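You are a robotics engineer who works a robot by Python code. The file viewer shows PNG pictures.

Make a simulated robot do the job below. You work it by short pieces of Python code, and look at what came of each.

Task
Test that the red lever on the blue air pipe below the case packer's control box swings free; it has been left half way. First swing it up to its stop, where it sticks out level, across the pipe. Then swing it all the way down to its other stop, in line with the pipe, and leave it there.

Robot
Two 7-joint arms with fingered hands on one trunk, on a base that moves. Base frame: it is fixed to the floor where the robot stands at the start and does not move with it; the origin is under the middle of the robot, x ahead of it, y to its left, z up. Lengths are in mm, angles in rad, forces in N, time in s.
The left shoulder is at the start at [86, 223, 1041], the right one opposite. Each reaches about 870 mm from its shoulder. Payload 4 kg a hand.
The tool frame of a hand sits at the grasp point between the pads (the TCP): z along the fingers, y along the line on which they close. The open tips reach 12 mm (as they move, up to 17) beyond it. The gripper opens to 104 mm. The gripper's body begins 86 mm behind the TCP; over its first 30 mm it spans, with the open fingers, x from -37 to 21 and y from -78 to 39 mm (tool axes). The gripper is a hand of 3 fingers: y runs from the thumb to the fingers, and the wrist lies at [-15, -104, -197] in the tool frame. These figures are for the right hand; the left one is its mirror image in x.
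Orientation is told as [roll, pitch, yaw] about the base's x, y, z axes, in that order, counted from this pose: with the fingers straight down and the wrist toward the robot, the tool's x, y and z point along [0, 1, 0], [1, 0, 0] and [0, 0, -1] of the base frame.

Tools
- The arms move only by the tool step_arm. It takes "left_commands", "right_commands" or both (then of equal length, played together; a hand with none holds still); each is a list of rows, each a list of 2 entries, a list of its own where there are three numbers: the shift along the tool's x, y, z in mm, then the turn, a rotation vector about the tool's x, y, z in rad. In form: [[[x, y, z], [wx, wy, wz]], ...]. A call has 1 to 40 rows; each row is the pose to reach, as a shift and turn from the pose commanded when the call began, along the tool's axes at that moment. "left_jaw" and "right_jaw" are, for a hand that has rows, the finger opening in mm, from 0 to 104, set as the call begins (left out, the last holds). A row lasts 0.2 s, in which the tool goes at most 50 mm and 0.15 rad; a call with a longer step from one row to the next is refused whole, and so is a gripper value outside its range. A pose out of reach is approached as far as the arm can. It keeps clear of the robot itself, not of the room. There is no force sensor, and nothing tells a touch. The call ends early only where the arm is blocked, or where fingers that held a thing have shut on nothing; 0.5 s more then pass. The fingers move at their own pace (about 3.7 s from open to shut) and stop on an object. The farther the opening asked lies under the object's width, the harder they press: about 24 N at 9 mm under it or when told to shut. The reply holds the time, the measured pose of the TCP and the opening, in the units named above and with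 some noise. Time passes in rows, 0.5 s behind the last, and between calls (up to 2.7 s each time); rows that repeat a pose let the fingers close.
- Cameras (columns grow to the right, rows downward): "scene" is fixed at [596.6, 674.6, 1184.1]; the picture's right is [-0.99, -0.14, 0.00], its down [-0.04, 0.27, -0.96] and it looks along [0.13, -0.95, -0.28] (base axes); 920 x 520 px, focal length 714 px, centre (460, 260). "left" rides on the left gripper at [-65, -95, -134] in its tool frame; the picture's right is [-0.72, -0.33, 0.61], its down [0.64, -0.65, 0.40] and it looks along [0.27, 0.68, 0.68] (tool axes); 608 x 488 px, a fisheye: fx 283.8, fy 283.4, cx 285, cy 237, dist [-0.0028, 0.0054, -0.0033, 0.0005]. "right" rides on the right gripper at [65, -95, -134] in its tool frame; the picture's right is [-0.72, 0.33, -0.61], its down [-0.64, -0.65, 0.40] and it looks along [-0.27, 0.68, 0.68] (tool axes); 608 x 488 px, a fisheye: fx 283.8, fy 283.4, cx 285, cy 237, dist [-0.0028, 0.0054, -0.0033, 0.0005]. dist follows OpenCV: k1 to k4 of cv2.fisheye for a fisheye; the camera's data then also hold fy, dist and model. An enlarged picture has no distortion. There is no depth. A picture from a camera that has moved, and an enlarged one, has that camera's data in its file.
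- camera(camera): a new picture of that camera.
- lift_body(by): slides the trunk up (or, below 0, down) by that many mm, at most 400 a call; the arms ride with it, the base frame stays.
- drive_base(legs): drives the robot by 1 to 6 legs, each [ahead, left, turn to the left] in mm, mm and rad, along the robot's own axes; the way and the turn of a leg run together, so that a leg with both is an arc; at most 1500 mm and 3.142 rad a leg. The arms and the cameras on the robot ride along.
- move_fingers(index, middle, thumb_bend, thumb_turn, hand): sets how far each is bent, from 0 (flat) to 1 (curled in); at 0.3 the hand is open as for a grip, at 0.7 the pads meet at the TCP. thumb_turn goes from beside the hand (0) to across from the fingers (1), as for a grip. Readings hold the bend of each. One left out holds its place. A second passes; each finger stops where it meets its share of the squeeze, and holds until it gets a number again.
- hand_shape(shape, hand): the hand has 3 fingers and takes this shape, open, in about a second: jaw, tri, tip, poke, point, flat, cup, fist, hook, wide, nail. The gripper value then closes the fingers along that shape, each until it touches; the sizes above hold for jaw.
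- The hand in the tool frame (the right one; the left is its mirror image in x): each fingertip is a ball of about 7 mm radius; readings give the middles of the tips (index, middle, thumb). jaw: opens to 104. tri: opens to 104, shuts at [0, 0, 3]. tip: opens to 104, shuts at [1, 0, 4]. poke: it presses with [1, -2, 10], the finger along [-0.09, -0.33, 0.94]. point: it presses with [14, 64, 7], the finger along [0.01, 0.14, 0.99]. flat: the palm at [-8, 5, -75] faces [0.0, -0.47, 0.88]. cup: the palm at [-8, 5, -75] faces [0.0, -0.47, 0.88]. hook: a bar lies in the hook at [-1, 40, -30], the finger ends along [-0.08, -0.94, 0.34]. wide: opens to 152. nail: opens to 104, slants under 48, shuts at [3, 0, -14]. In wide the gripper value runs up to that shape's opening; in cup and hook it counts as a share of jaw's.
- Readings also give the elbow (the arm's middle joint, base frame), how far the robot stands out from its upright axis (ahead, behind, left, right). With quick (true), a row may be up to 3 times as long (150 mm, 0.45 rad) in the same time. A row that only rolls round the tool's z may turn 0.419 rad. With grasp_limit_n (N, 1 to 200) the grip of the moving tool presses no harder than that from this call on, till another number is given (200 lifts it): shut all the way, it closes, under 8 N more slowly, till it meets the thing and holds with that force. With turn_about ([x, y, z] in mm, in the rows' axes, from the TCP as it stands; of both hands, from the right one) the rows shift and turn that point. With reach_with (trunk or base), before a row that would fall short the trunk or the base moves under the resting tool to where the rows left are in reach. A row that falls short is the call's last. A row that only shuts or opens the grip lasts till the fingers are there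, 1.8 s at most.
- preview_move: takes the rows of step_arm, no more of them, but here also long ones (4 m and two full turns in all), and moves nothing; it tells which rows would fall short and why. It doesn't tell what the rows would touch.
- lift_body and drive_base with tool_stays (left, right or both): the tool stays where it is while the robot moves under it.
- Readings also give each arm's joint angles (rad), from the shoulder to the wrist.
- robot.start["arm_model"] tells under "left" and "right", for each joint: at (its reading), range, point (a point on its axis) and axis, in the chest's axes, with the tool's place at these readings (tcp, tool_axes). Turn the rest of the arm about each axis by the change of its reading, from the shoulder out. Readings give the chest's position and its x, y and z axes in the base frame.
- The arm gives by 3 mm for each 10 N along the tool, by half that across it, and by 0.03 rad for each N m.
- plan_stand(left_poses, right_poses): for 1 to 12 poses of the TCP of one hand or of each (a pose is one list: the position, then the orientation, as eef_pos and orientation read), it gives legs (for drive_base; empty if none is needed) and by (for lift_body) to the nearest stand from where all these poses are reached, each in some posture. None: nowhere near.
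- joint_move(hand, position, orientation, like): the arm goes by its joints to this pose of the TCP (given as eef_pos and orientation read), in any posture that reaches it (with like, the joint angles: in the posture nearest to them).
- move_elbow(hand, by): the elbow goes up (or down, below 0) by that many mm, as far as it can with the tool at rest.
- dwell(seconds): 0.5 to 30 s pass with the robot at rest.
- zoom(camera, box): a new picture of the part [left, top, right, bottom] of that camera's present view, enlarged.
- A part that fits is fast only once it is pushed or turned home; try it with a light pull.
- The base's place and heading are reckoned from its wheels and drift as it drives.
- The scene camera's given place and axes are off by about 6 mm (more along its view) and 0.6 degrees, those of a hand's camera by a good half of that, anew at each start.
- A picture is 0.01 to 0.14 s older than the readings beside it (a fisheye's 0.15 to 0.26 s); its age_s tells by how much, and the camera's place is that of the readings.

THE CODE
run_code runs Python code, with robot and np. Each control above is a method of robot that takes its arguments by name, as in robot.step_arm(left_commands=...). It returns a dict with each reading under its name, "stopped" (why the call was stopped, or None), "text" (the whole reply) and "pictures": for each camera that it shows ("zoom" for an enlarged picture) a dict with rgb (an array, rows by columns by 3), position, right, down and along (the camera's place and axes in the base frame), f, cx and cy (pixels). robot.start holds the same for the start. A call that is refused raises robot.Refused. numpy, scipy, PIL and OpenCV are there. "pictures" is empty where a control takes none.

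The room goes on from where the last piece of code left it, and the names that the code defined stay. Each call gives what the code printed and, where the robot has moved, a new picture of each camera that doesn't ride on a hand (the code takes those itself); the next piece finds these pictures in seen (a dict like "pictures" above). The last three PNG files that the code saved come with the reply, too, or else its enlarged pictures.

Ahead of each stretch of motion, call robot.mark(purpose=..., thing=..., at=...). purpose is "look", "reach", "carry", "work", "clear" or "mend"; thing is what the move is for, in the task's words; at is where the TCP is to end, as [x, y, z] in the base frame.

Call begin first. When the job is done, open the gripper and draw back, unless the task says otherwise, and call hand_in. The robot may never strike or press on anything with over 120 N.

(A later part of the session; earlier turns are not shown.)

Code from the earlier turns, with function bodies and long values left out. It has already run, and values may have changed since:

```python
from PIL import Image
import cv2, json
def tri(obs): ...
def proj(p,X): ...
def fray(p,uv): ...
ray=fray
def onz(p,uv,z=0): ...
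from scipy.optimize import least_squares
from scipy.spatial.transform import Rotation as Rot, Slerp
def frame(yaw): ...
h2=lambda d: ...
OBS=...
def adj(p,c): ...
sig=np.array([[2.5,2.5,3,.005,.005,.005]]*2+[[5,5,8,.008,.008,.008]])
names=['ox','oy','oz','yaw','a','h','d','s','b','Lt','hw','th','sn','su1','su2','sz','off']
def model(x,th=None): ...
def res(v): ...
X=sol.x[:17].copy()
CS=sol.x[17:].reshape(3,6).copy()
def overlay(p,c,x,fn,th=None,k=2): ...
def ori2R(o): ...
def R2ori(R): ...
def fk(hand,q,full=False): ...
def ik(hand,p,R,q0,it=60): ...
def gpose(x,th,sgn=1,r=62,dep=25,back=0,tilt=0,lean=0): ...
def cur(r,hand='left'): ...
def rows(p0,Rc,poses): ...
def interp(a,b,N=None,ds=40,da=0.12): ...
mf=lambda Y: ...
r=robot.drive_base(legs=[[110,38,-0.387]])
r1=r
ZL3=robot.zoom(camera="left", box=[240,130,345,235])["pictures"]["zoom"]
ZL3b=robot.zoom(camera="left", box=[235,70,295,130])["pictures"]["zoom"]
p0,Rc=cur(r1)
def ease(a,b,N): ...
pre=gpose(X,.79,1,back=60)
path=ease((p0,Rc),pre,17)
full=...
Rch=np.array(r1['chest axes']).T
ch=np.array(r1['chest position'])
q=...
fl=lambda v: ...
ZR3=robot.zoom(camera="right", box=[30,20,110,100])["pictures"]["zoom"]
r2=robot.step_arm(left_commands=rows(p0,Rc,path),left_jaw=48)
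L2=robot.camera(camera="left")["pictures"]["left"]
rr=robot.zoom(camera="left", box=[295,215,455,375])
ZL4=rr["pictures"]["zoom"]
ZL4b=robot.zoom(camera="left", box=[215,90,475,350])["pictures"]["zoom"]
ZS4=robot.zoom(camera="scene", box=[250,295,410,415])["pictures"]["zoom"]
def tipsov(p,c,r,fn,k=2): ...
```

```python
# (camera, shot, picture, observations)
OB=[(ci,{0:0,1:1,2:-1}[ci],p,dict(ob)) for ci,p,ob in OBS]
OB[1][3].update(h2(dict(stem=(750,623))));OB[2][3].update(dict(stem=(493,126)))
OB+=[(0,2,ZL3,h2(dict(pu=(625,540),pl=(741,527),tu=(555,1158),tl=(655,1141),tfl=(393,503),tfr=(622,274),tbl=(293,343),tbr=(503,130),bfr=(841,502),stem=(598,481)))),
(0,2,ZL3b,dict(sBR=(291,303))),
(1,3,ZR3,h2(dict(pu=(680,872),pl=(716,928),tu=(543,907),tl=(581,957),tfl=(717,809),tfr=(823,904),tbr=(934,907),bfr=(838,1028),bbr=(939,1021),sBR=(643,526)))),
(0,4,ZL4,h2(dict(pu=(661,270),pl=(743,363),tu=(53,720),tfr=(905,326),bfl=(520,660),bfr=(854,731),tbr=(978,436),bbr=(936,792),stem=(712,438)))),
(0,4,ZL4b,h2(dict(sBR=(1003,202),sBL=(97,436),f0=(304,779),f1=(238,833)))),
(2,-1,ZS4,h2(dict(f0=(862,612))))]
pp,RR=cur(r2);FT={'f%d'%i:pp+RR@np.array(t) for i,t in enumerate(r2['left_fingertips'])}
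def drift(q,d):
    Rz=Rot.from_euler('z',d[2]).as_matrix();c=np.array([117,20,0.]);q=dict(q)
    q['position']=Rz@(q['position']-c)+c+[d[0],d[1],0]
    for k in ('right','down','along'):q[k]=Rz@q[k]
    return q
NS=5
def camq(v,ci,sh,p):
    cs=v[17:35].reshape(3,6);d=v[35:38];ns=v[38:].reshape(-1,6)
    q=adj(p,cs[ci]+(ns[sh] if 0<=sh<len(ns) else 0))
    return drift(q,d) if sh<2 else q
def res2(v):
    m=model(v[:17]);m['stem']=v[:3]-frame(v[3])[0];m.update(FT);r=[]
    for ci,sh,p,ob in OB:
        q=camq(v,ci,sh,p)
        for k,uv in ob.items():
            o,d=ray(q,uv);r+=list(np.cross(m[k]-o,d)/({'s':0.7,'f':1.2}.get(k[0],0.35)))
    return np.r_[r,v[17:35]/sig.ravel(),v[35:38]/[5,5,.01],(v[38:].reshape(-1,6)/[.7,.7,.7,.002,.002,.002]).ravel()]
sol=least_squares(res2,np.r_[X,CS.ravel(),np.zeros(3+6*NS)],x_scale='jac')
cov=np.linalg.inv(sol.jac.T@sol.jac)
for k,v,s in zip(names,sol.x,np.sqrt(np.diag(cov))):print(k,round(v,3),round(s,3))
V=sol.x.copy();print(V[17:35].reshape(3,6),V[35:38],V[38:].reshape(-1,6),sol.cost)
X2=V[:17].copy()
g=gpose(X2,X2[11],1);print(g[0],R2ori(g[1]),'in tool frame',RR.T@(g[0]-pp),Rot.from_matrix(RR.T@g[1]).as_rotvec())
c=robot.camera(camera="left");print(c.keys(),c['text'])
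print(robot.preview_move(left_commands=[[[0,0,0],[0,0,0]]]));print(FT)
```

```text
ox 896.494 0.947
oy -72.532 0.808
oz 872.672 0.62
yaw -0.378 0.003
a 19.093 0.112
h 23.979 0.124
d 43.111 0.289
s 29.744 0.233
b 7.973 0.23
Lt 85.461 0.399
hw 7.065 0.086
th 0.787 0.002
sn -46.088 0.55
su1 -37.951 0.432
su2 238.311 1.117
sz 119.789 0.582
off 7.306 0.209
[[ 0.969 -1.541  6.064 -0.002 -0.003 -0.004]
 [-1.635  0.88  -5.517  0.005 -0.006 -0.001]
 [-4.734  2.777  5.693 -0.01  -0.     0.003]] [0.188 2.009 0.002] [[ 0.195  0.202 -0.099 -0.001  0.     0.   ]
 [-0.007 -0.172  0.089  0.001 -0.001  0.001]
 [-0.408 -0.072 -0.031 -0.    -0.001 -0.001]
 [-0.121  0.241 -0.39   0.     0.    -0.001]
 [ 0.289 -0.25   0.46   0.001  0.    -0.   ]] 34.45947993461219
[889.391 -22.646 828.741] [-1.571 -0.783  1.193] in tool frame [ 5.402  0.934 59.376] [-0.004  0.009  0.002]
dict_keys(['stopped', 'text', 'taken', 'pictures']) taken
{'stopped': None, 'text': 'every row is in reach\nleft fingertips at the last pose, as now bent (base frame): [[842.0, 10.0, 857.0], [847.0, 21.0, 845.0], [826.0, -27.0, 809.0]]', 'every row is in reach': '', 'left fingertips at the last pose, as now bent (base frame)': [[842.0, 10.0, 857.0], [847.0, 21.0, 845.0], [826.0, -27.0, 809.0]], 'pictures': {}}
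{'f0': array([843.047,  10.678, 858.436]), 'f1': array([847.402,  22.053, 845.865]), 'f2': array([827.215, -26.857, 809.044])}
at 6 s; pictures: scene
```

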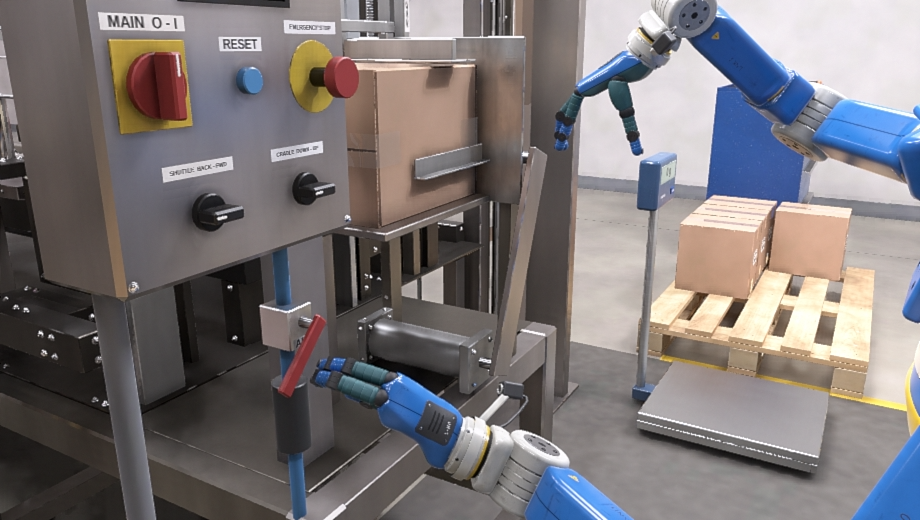

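```python
RG,DEP=64,27
G=gpose(X2,X2[11],1,r=RG,dep=DEP)
pp,RR=cur(r2)
ap=[gpose(X2,X2[11],1,r=rr_,dep=DEP,back=b) for rr_,b in ((60.5,46),(63,28),(64,13),(64,4),(64,0))]
robot.mark(purpose="reach",thing="red lever on the blue air pipe",at=fl(G[0]))
r3=robot.step_arm(left_commands=rows(pp,RR,ap))
print(r3['stopped'],r3['left_eef_pos'],r3['left_orientation'],G[0])
def look(tag=''):
    a=robot.zoom(camera="left", box=[215,170,475,430])["pictures"]["zoom"]
    b=robot.zoom(camera="scene", box=[240,290,380,425])["pictures"]["zoom"]
    c=robot.zoom(camera="right", box=[20,30,105,115])["pictures"]["zoom"]
    Image.fromarray(a['rgb']).resize((1216,1216),Image.LANCZOS).save('a.png');Image.fromarray(b['rgb']).save('b.png');Image.fromarray(c['rgb']).save('c.png')
    return a,b,c
K3=look()
```

```text
None [886.7, -21.0, 825.3] [-1.573, -0.782, 1.2] [888.052 -20.597 827.323]
at 8 s; pictures: scene, a.png, b.png, c.png
```

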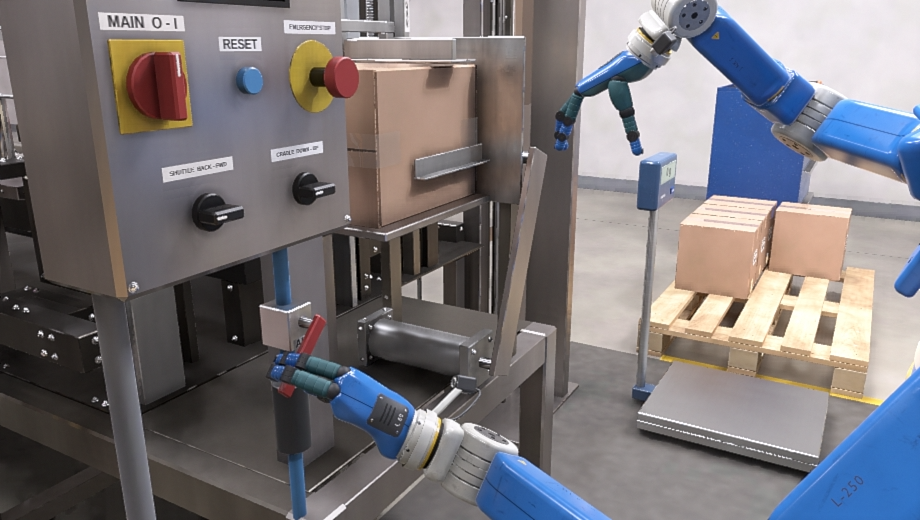

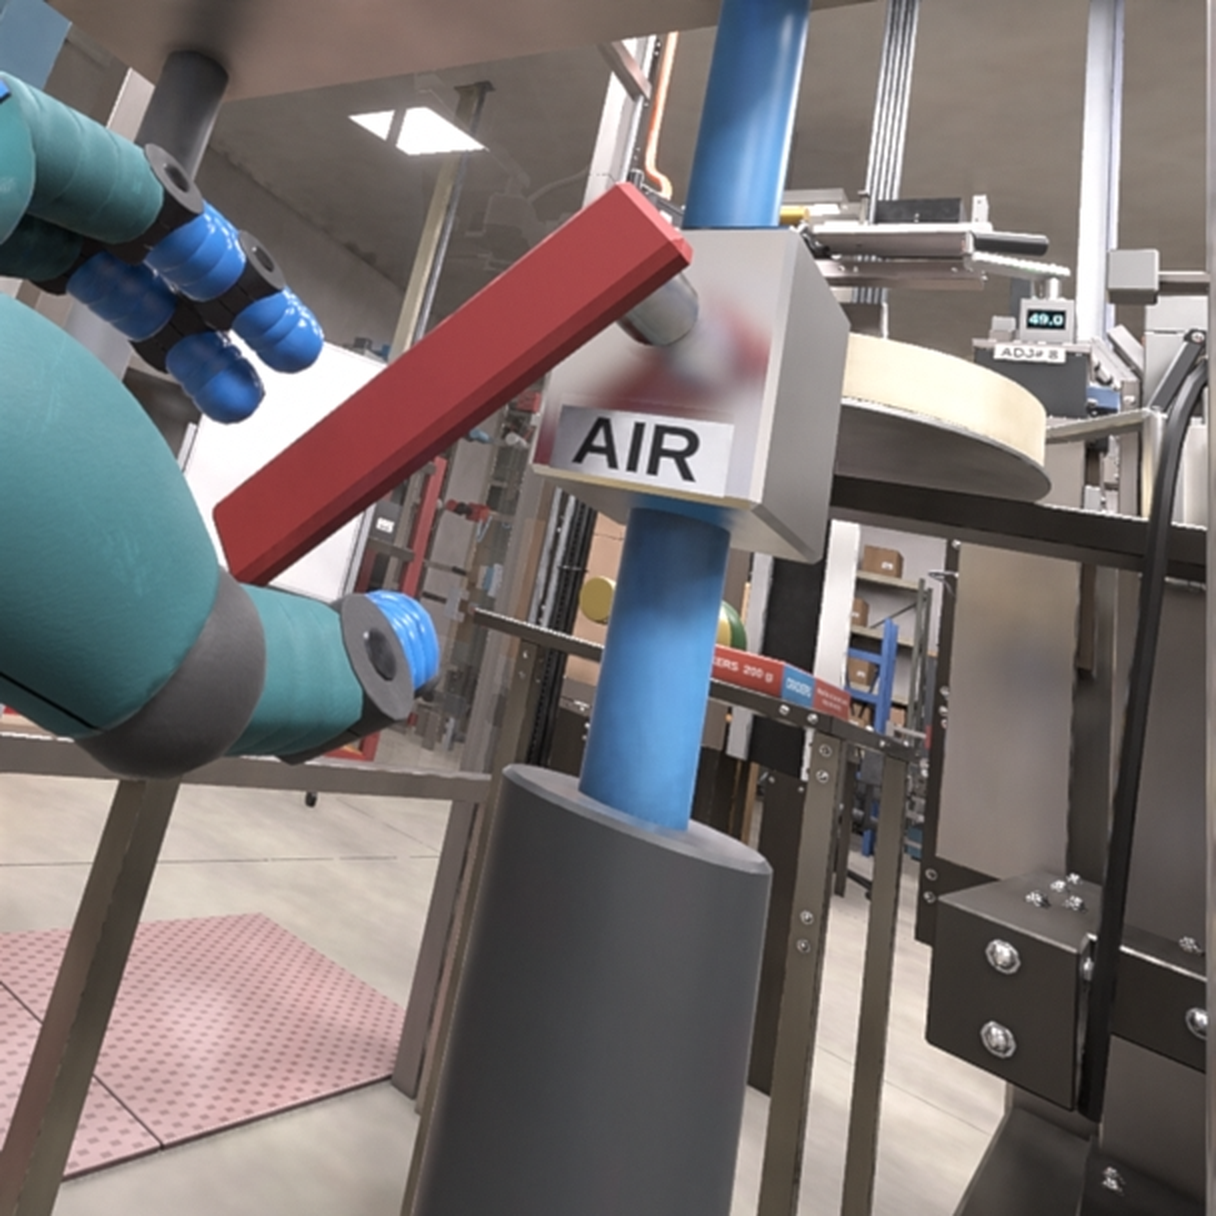

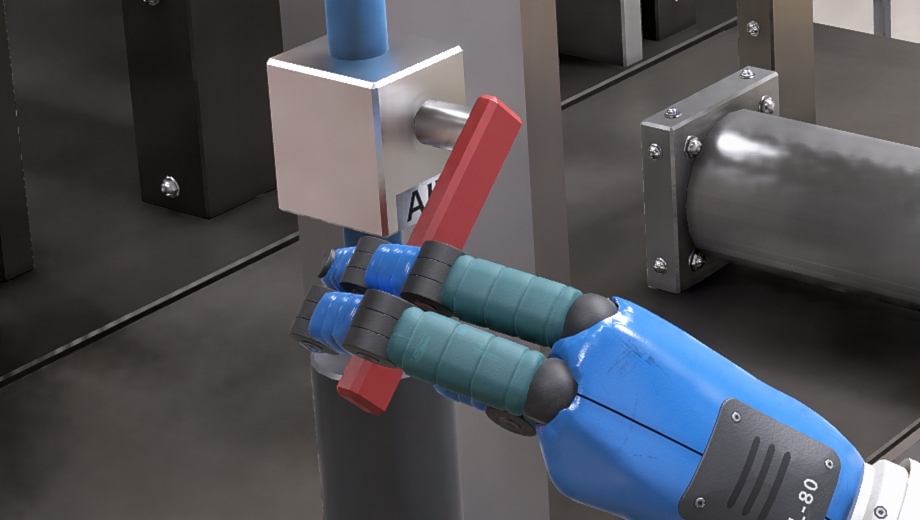

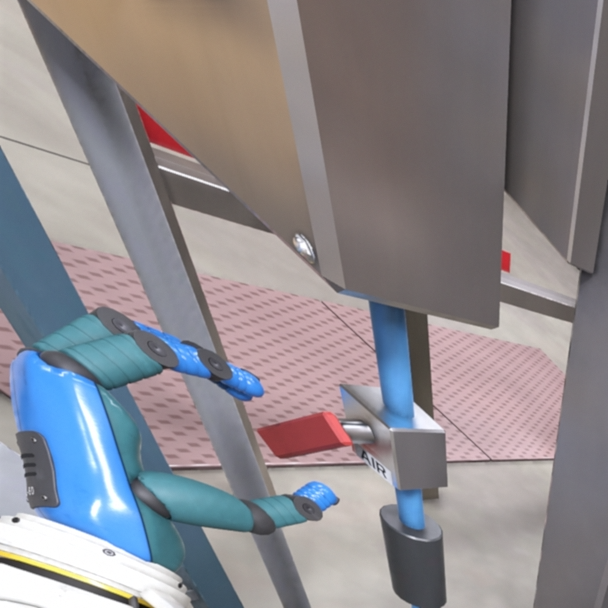

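```python
pp3,RR3=cur(r3);FT.update({'f%db'%i:pp3+RR3@np.array(t) for i,t in enumerate(r3['left_fingertips'])})
OB+=[(0,5,K3[0],h2(dict(pu=(620,184),pl=(671,241),tu=(214,512),tfr=(793,230),bfl=(534,469),bfr=(754,505),tbr=(850,322),bbr=(816,560),stem=(668,310),f0b=(287,337),f1b=(228,388)))),
(1,6,K3[2],dict(pu=(324,414),pl=(341,440),tu=(259,432),tl=(278,455),tfl=(341,385),tfr=(391,430),tbr=(444,432),bfr=(398,488),bbr=(446,485),f0b=(250,385),f2b=(322,496),sBR=(305,248)))]
sol=least_squares(res2,np.r_[V,np.zeros(12)],x_scale='jac')
V=sol.x.copy();X3=V[:17].copy();print(dict(zip(names,np.round(X3,3).tolist())));print(V[17:35].reshape(3,6),V[35:38],V[38:].reshape(-1,6),sol.cost)
g=gpose(X3,X3[11],1,r=RG,dep=DEP);print('in tool frame',RR3.T@(g[0]-pp3),Rot.from_matrix(RR3.T@g[1]).as_rotvec())
print(robot.preview_move(left_commands=[[[0,0,0],[0,0,0]]])['text']);print(FT)
```

```text
{'ox': 898.823, 'oy': -73.25, 'oz': 872.305, 'yaw': -0.378, 'a': 19.087, 'h': 24.006, 'd': 43.1, 's': 29.72, 'b': 8.015, 'Lt': 85.676, 'hw': 7.062, 'th': 0.788, 'sn': -46.3, 'su1': -37.973, 'su2': 238.752, 'sz': 120.035, 'off': 7.376}
[[ 0.793 -2.458  7.076 -0.002 -0.003 -0.004]
 [ 0.475  1.831 -4.96   0.006 -0.006 -0.   ]
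 [-5.21   2.454  5.856 -0.011 -0.001  0.002]] [0.847 2.842 0.002] [[ 0.361  0.08  -0.35  -0.     0.001  0.001]
 [-0.334 -0.338  0.306  0.    -0.002  0.001]
 [-0.699 -0.25   0.173  0.    -0.001 -0.001]
 [-0.403 -0.131 -0.262  0.001 -0.    -0.001]
 [ 1.059  1.233  0.387 -0.001  0.001  0.001]
 [-0.66  -1.255  0.175  0.001 -0.001 -0.002]
 [ 0.774  0.613 -0.313 -0.     0.001 -0.   ]] 71.63754873404476
in tool frame [-0.433  1.848  3.548] [ 0.005 -0.003  0.   ]
every row is in reach
left fingertips at the last pose, as now bent (base frame): [[898.0, -6.0, 853.0], [902.0, 5.0, 841.0], [882.0, -43.0, 804.0]]
{'f0': array([843.047,  10.678, 858.436]), 'f1': array([847.402,  22.053, 845.865]), 'f2': array([827.215, -26.857, 809.044]), 'f0b': array([896.877,  -5.823, 852.045]), 'f1b': array([901.051,   5.634, 839.487]), 'f2b': array([881.495, -43.494, 802.614])}
at 8 s; pictures: scene
```

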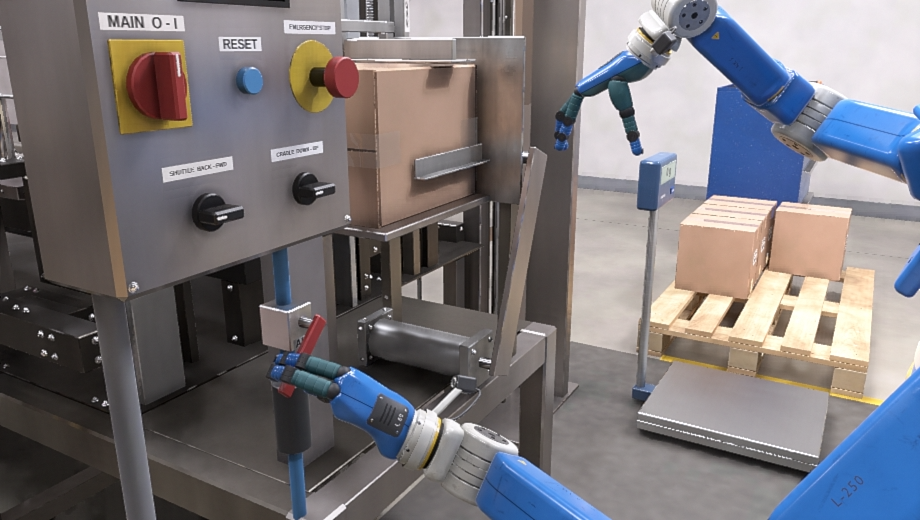

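```python
G2=(G[0]+G[1]@np.array([0,0.3,2.5]),G[1])
robot.mark(purpose="reach",thing="red lever on the blue air pipe",at=fl(G2[0]))
r4=robot.step_arm(left_commands=[[[0,0.3,2.5],[0,0,0]]]*6,left_jaw=0)
def brief(r):print(r['stopped'],{k:r[k] for k in r if k.startswith('left')})
brief(r4)
```

```text
None {'left_eef_pos': [889.6, -21.9, 826.1], 'left_orientation': [-1.574, -0.781, 1.202], 'left_opening': 15.1, 'left_shape': 'jaw', 'left_bend': [0.63, 0.63, 0.65, 1.0], 'left_fingertips': [[-6.4, 15.3, 3.9], [11.2, 15.4, 3.6], [-0.5, -14.7, 2.8]], 'left_joint angles': [0.431, 0.339, -0.424, 1.316, -1.62, -0.991, 2.78], 'left_elbow': [448.6, 210.6, 769.5], "left joints allow a turn about the tool's z of": [6.109, -2.967]}
at 10 s; pictures: scene
```

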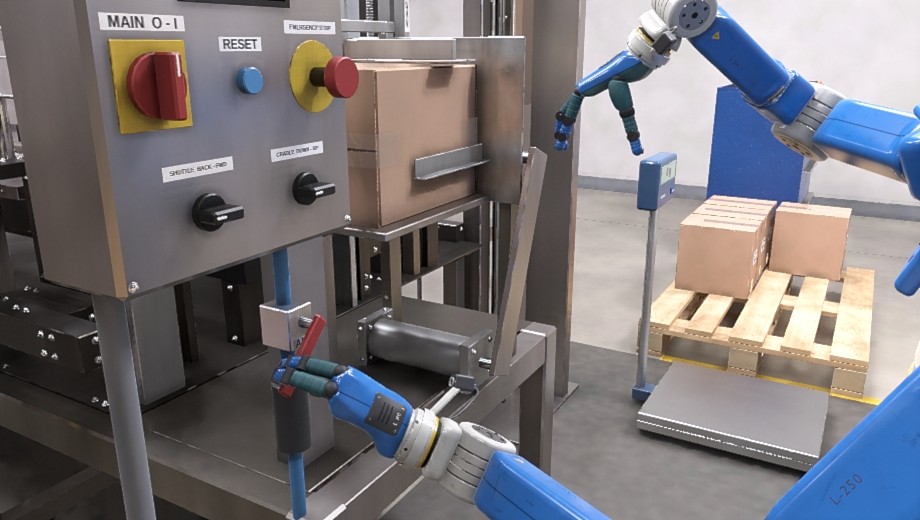

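```python
K4=look()
```

```text
at 10 s; pictures: a.png, b.png, c.png
```

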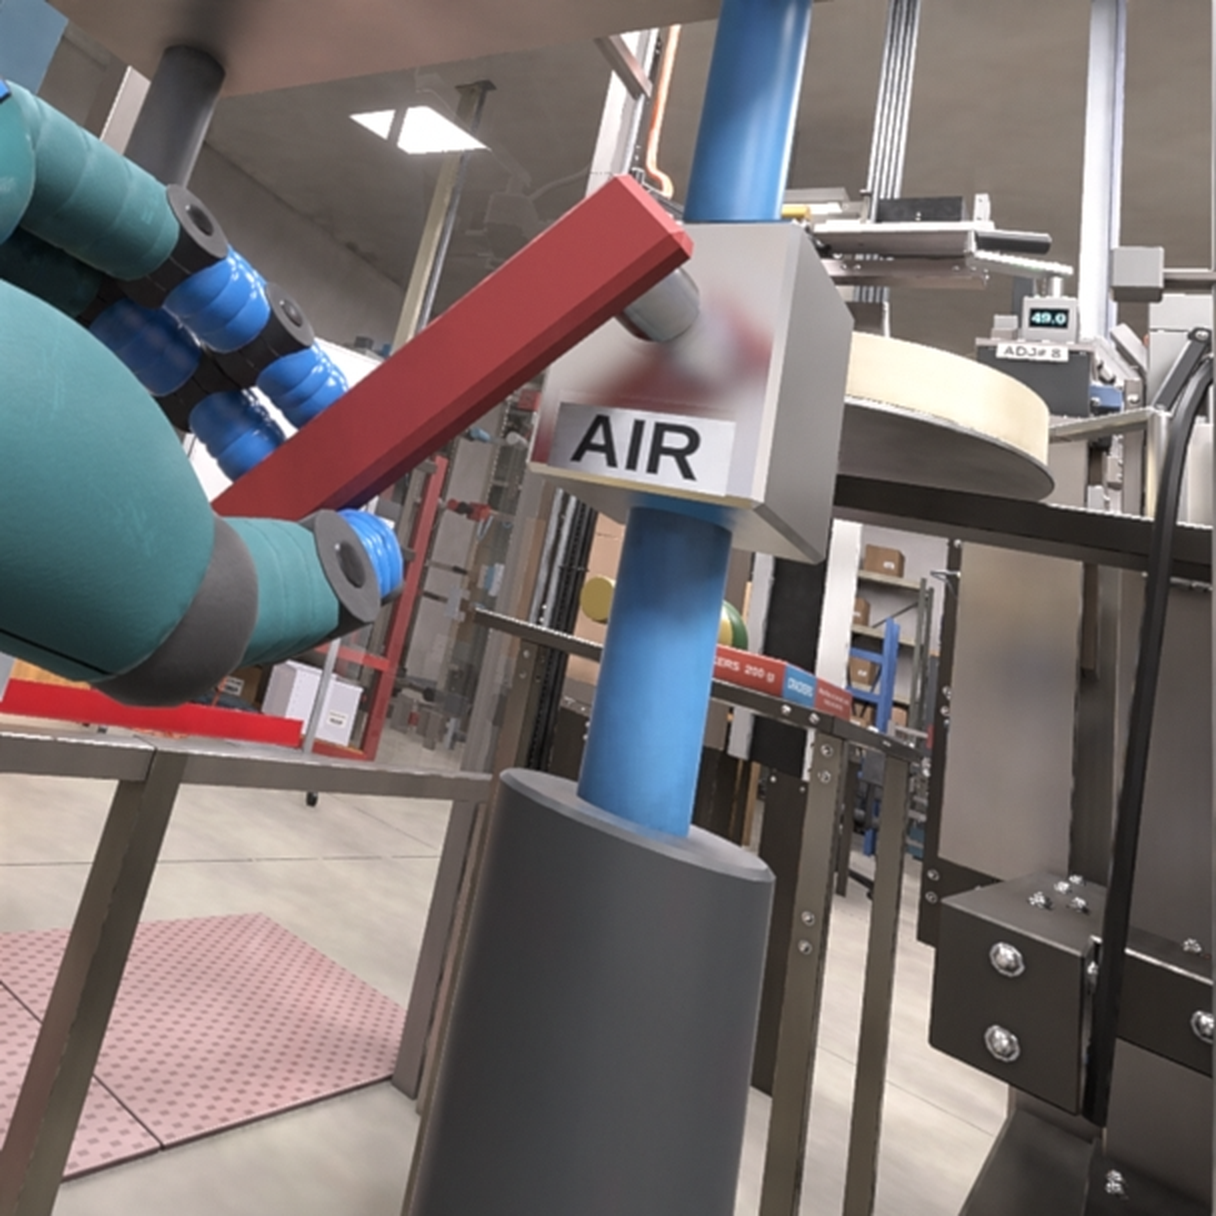

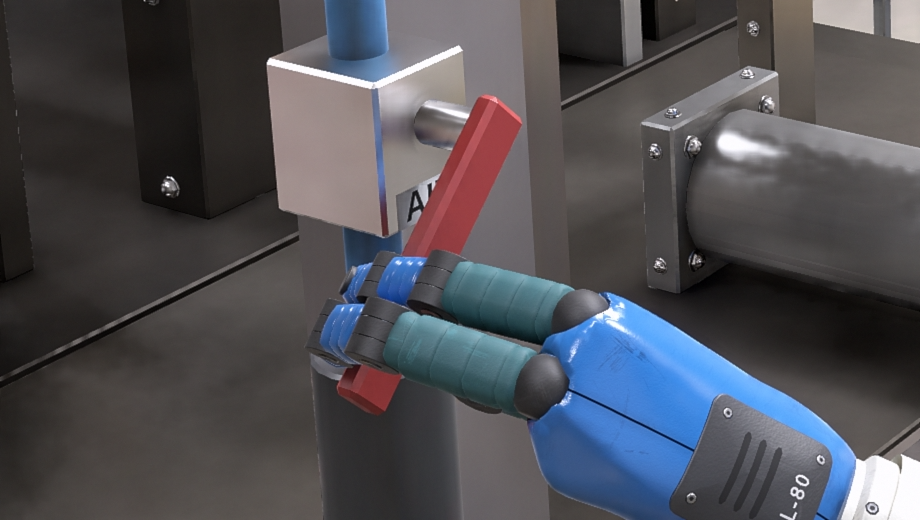

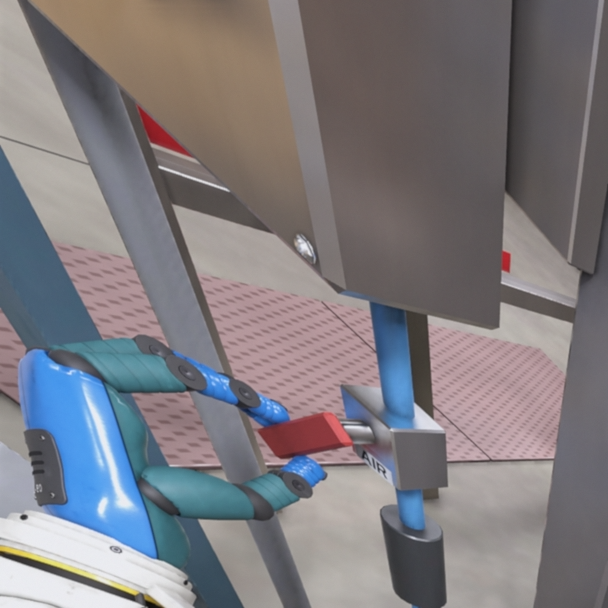

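```python
n,u,w=frame(X3[3]);O=X3[:3].copy();TH0=X3[11]
def arc(th):
    Rm=Rot.from_rotvec(n*(TH0-th)).as_matrix()
    return O+Rm@(G2[0]-O),Rm@G2[1]
print(arc(0)[0],gpose(X3,0,1,r=RG,dep=DEP)[0])
def prof(a,b,N,k0=2,k1=4):
    v=np.minimum(1,np.minimum(np.arange(1,N+1)/k0,np.arange(N,0,-1)/k1));return a+(b-a)*np.cumsum(v)/v.sum()
up=[arc(t) for t in prof(TH0,-0.045,12)]
pv=robot.preview_move(left_commands=rows(*G2,up))['text'];print(pv)
assert 'every row' in pv and np.linalg.norm(arc(0)[0]-gpose(X3,0,1,r=RG,dep=DEP)[0])<3
robot.mark(purpose="work",thing="red lever: swing it up to its level stop",at=fl(up[-1][0]))
r5=robot.step_arm(left_commands=rows(*G2,up));CMD=up[-1]
brief(r5);print(CMD[0],R2ori(CMD[1]))
K5=look()
```

```text
[897.249  -4.197 872.785] [897.332  -3.804 872.305]
every row is in reach
left fingertips at the last pose, as now bent (base frame): [[898.0, -12.0, 890.0], [904.0, 3.0, 892.0], [900.0, -5.0, 860.0]]
None {'left_eef_pos': [896.1, -4.1, 873.3], 'left_orientation': [1.474, -1.529, -1.846], 'left_opening': 11.2, 'left_shape': 'jaw', 'left_bend': [0.67, 0.67, 0.64, 1.0], 'left_fingertips': [[-4.9, 11.8, 2.9], [11.1, 11.5, 3.0], [-0.5, -14.7, 2.8]], 'left_joint angles': [0.456, 0.684, -0.557, 1.396, -1.874, -0.815, 2.517], 'left_elbow': [482.7, 304.5, 818.9], "left joints allow a turn about the tool's z of": [5.236, -3.84]}
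[897.218  -4.277 875.646] [ 1.571 -1.525 -1.949]
at 12 s; pictures: scene, a.png, b.png, c.png
```

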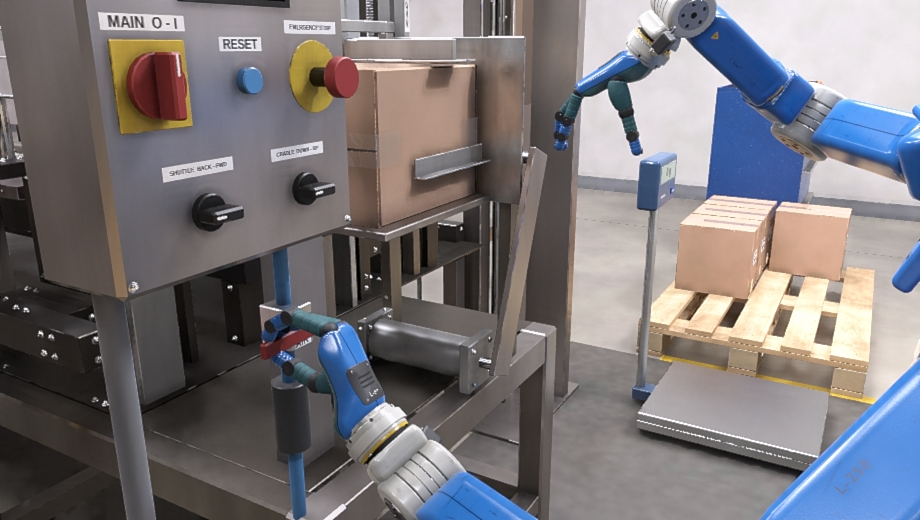

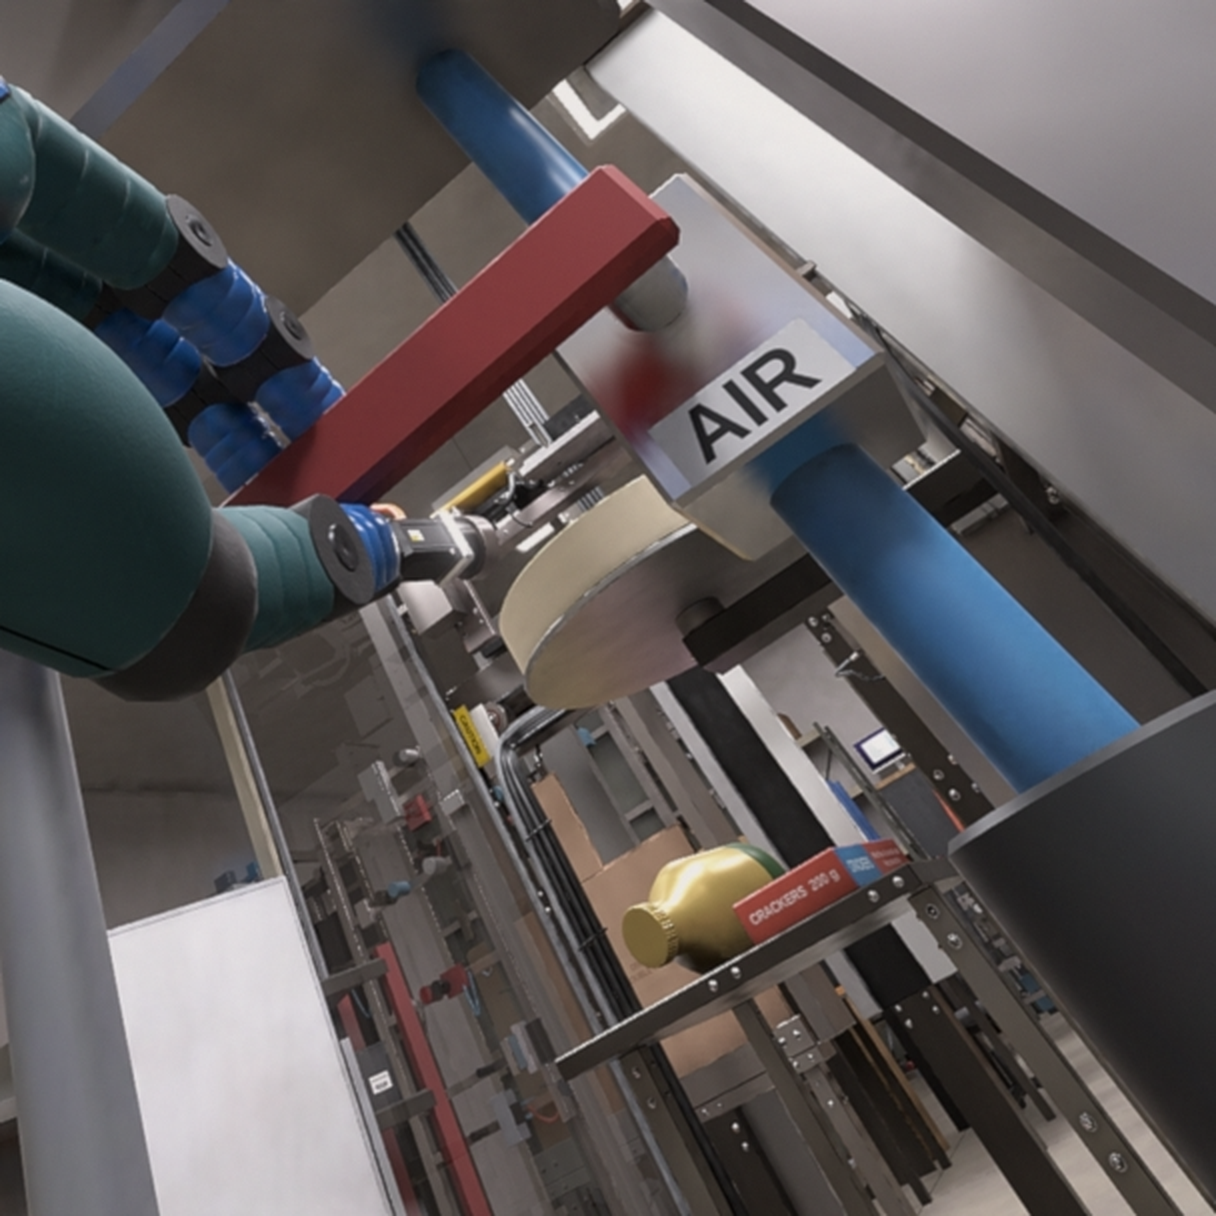

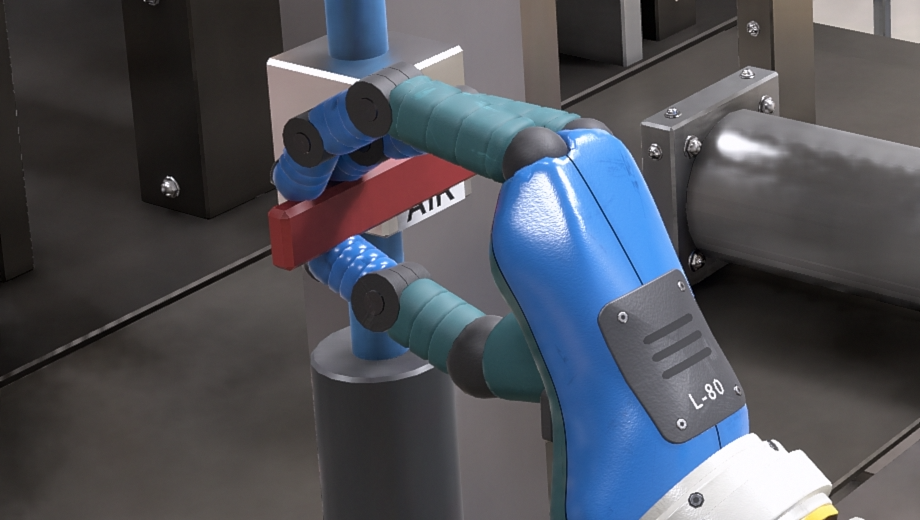

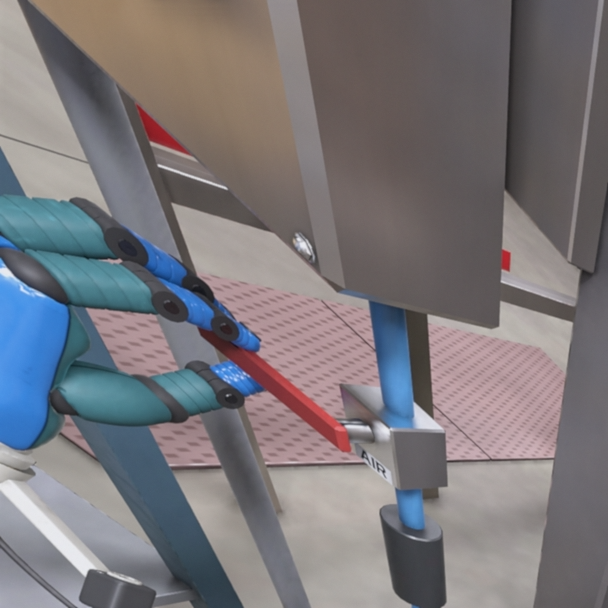

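```python
Z5=robot.zoom(camera="scene", box=[250,325,310,370])["pictures"]["zoom"]
def ovang(p,ths,fn,crop=None,k=3):
    q=camq(V,2,-1,p);im=cv2.resize(np.ascontiguousarray(p['rgb']),None,fx=k,fy=k,interpolation=cv2.INTER_CUBIC)
    for t,col in zip(ths,[(0,255,0),(255,255,0),(0,255,255)]):
        m=model(X3,t)
        for kk in ('tu','tl','pu','pl'):
            uv=(proj(q,m[kk])+.5)*k-.5;cv2.circle(im,(int(round(uv[0])),int(round(uv[1]))),3,col,1)
    c=(proj(q,(model(X3,ths[0])['tu']+model(X3,ths[0])['tl'])/2)*k).astype(int)
    x0_,y0_=max(0,c[0]-400),max(0,c[1]-400)
    Image.fromarray(im[y0_:y0_+800,x0_:x0_+800]).save(fn)
ovang(Z5,[0,0.035,-0.035],'a.png')
def ang(p,ob):
    q=camq(V,2,-1,p)
    s=least_squares(lambda t:np.concatenate([proj(q,model(X3,t[0])[k])-uv for k,uv in ob.items()]),[0.7]);return np.degrees(s.x[0]),s.fun
print(ang(K5[1],dict(tu=(290,219),tl=(293,262))))
```

```text
(np.float64(0.3355368147373654), array([-0.558, -2.209,  0.808,  2.269]))
at 12 s; pictures: a.png
```

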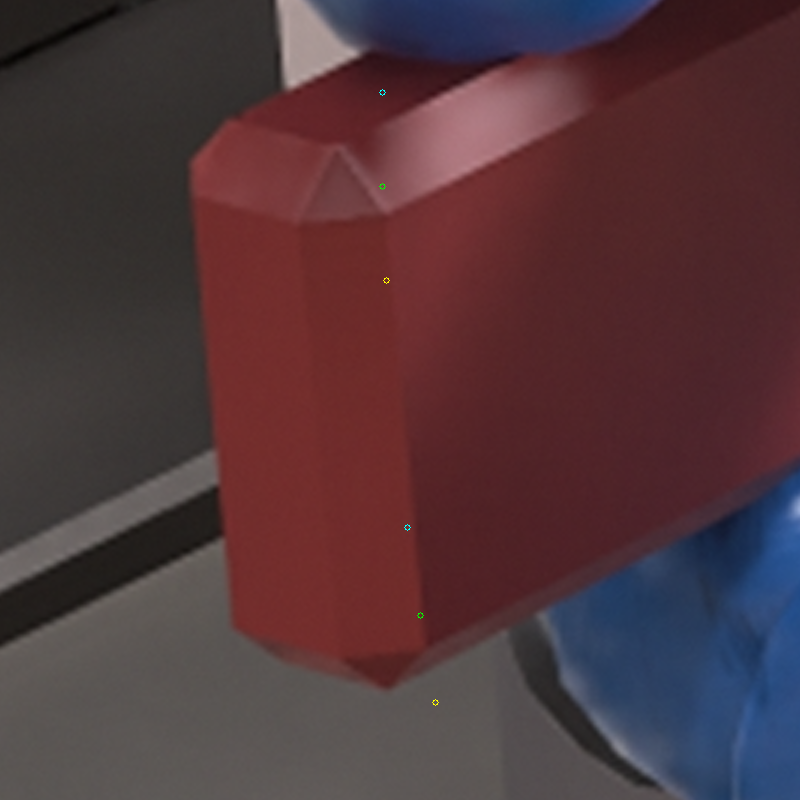

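```python
up2=[arc(t) for t in (-0.065,-0.08)]
robot.mark(purpose="work",thing="red lever: seat it on its level stop",at=fl(up2[-1][0]))
r6=robot.step_arm(left_commands=rows(*CMD,up2));CMD=up2[-1]
brief(r6);print(CMD[0],R2ori(CMD[1]))
Z6=robot.zoom(camera="scene", box=[250,325,310,370])["pictures"]["zoom"]
K6=look()
ovang(Z6,[0,0.035,-0.035],'c.png')
```

```text
None {'left_eef_pos': [896.3, -4.4, 874.5], 'left_orientation': [1.47, -1.491, -1.844], 'left_opening': 10.2, 'left_shape': 'jaw', 'left_bend': [0.67, 0.67, 0.64, 1.0], 'left_fingertips': [[-6.5, 11.3, 3.4], [10.6, 11.0, 4.2], [-1.1, -15.3, 3.2]], 'left_joint angles': [0.456, 0.7, -0.56, 1.403, -1.881, -0.801, 2.503], 'left_elbow': [480.9, 306.6, 821.3], "left joints allow a turn about the tool's z of": [5.236, -4.014]}
[897.16   -4.422 877.867] [ 1.571 -1.49  -1.949]
at 13 s; pictures: scene, a.png, b.png, c.png
```

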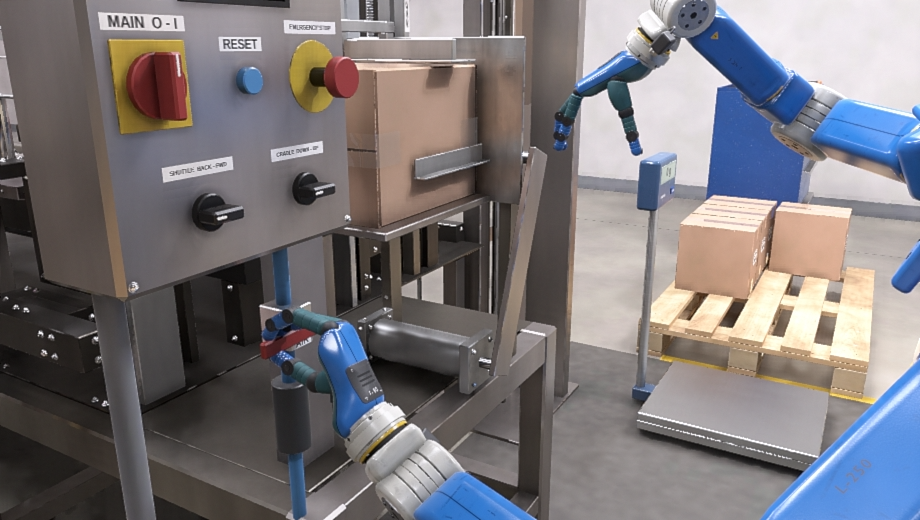

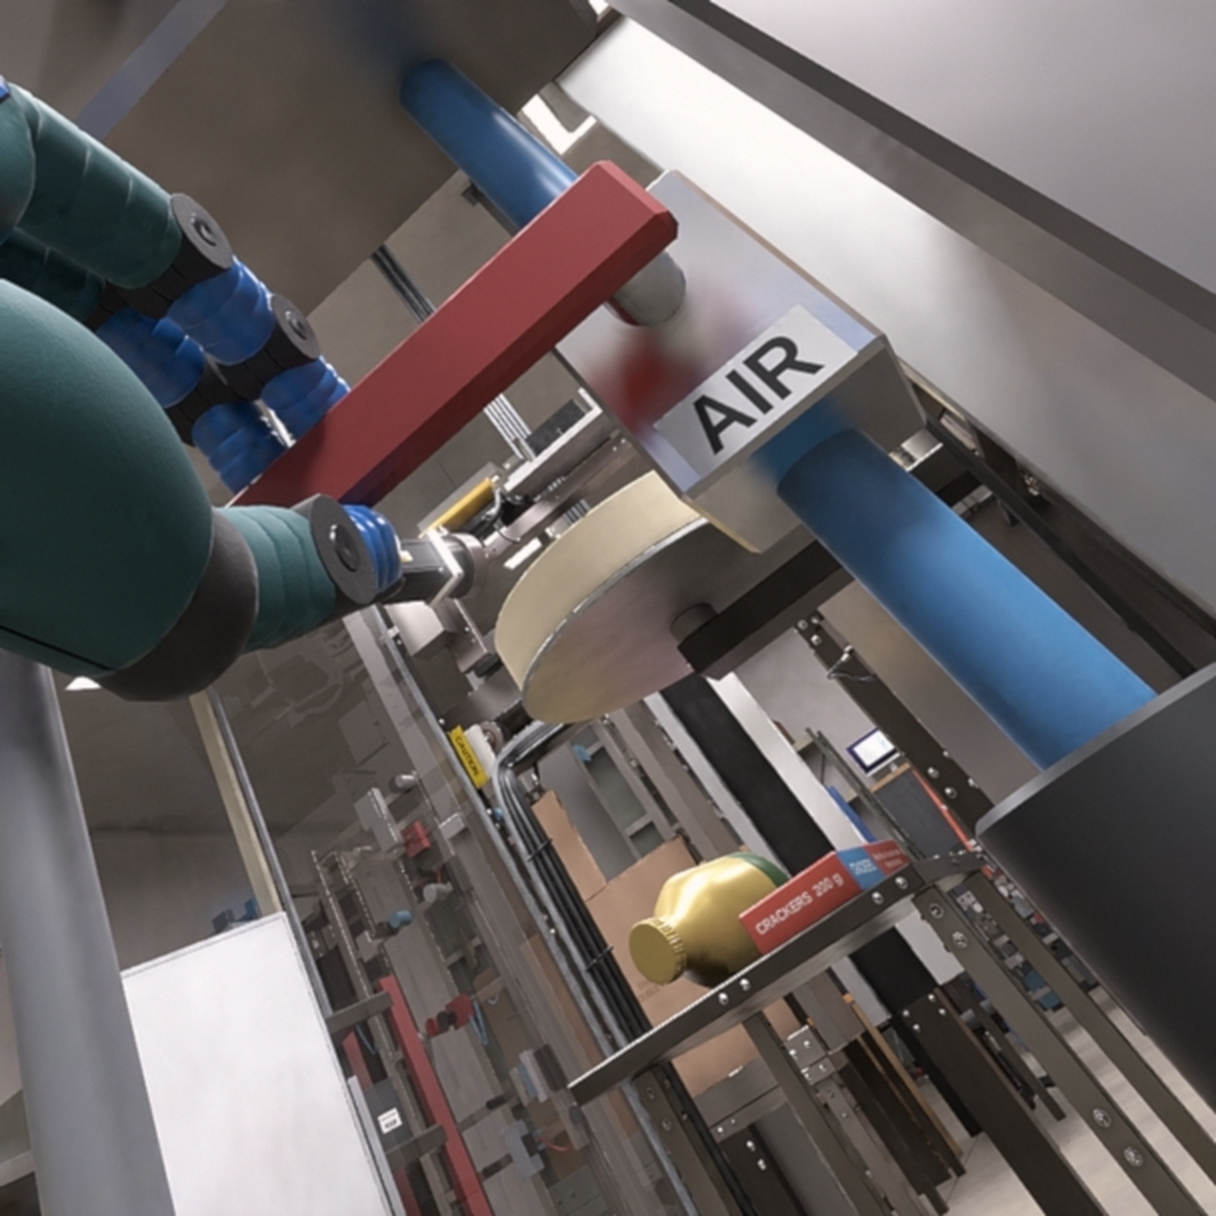

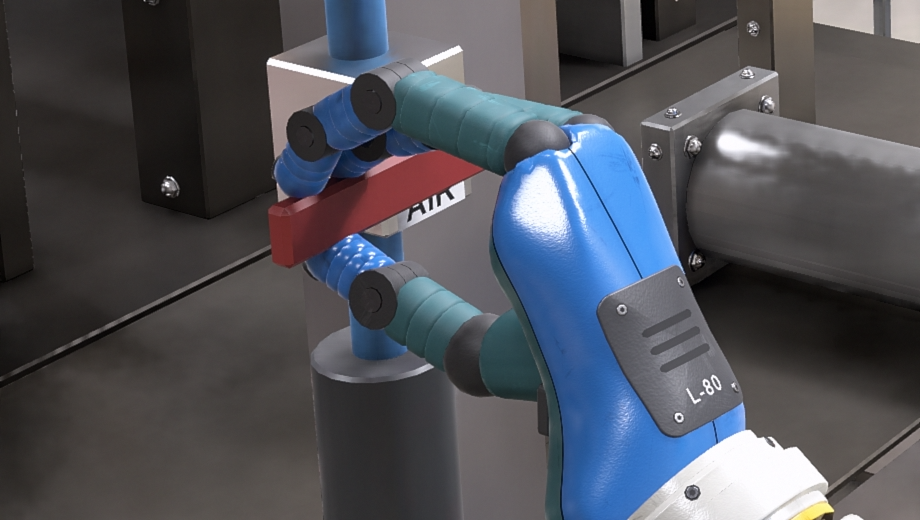

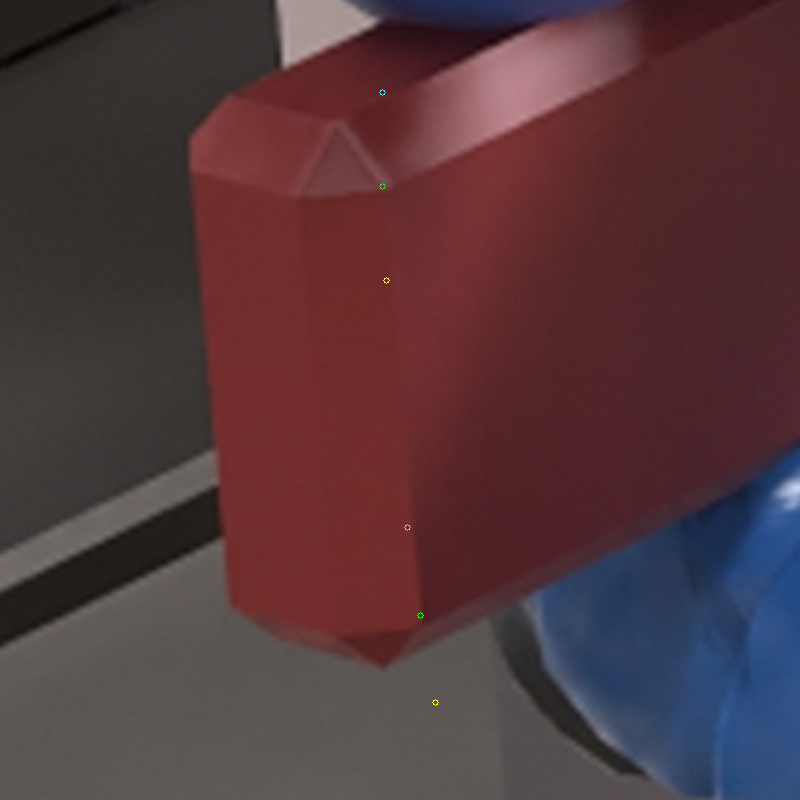

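```python
dn=[arc(t) for t in prof(-0.08,np.pi/2+0.065,20,2,5)]
pv=robot.preview_move(left_commands=rows(*CMD,dn))['text'];print(pv)
assert 'every row' in pv
robot.mark(purpose="work",thing="red lever: swing it down to its stop in line with the pipe",at=fl(dn[-1][0]))
r7=robot.step_arm(left_commands=rows(*CMD,dn));CMD=dn[-1]
brief(r7);print(CMD[0],R2ori(CMD[1]))
K7=look()
```

```text
every row is in reach
left fingertips at the last pose, as now bent (base frame): [[880.0, -58.0, 814.0], [879.0, -59.0, 797.0], [869.0, -83.0, 810.0]]
None {'left_eef_pos': [874.2, -62.3, 809.4], 'left_orientation': [-1.57, 0.062, 1.21], 'left_opening': 11.4, 'left_shape': 'jaw', 'left_bend': [0.66, 0.64, 0.65, 1.0], 'left_fingertips': [[-4.1, 13.4, 4.1], [10.1, 14.7, 4.1], [1.6, -13.3, 2.3]], 'left_joint angles': [0.463, 0.061, -0.283, 1.396, -1.206, -1.103, 2.92], 'left_elbow': [421.6, 131.0, 757.9], "left joints allow a turn about the tool's z of": [6.283, -1.396]}
[872.443 -66.711 808.805] [-1.571  0.064  1.193]
at 18 s; pictures: scene, a.png, b.png, c.png
```

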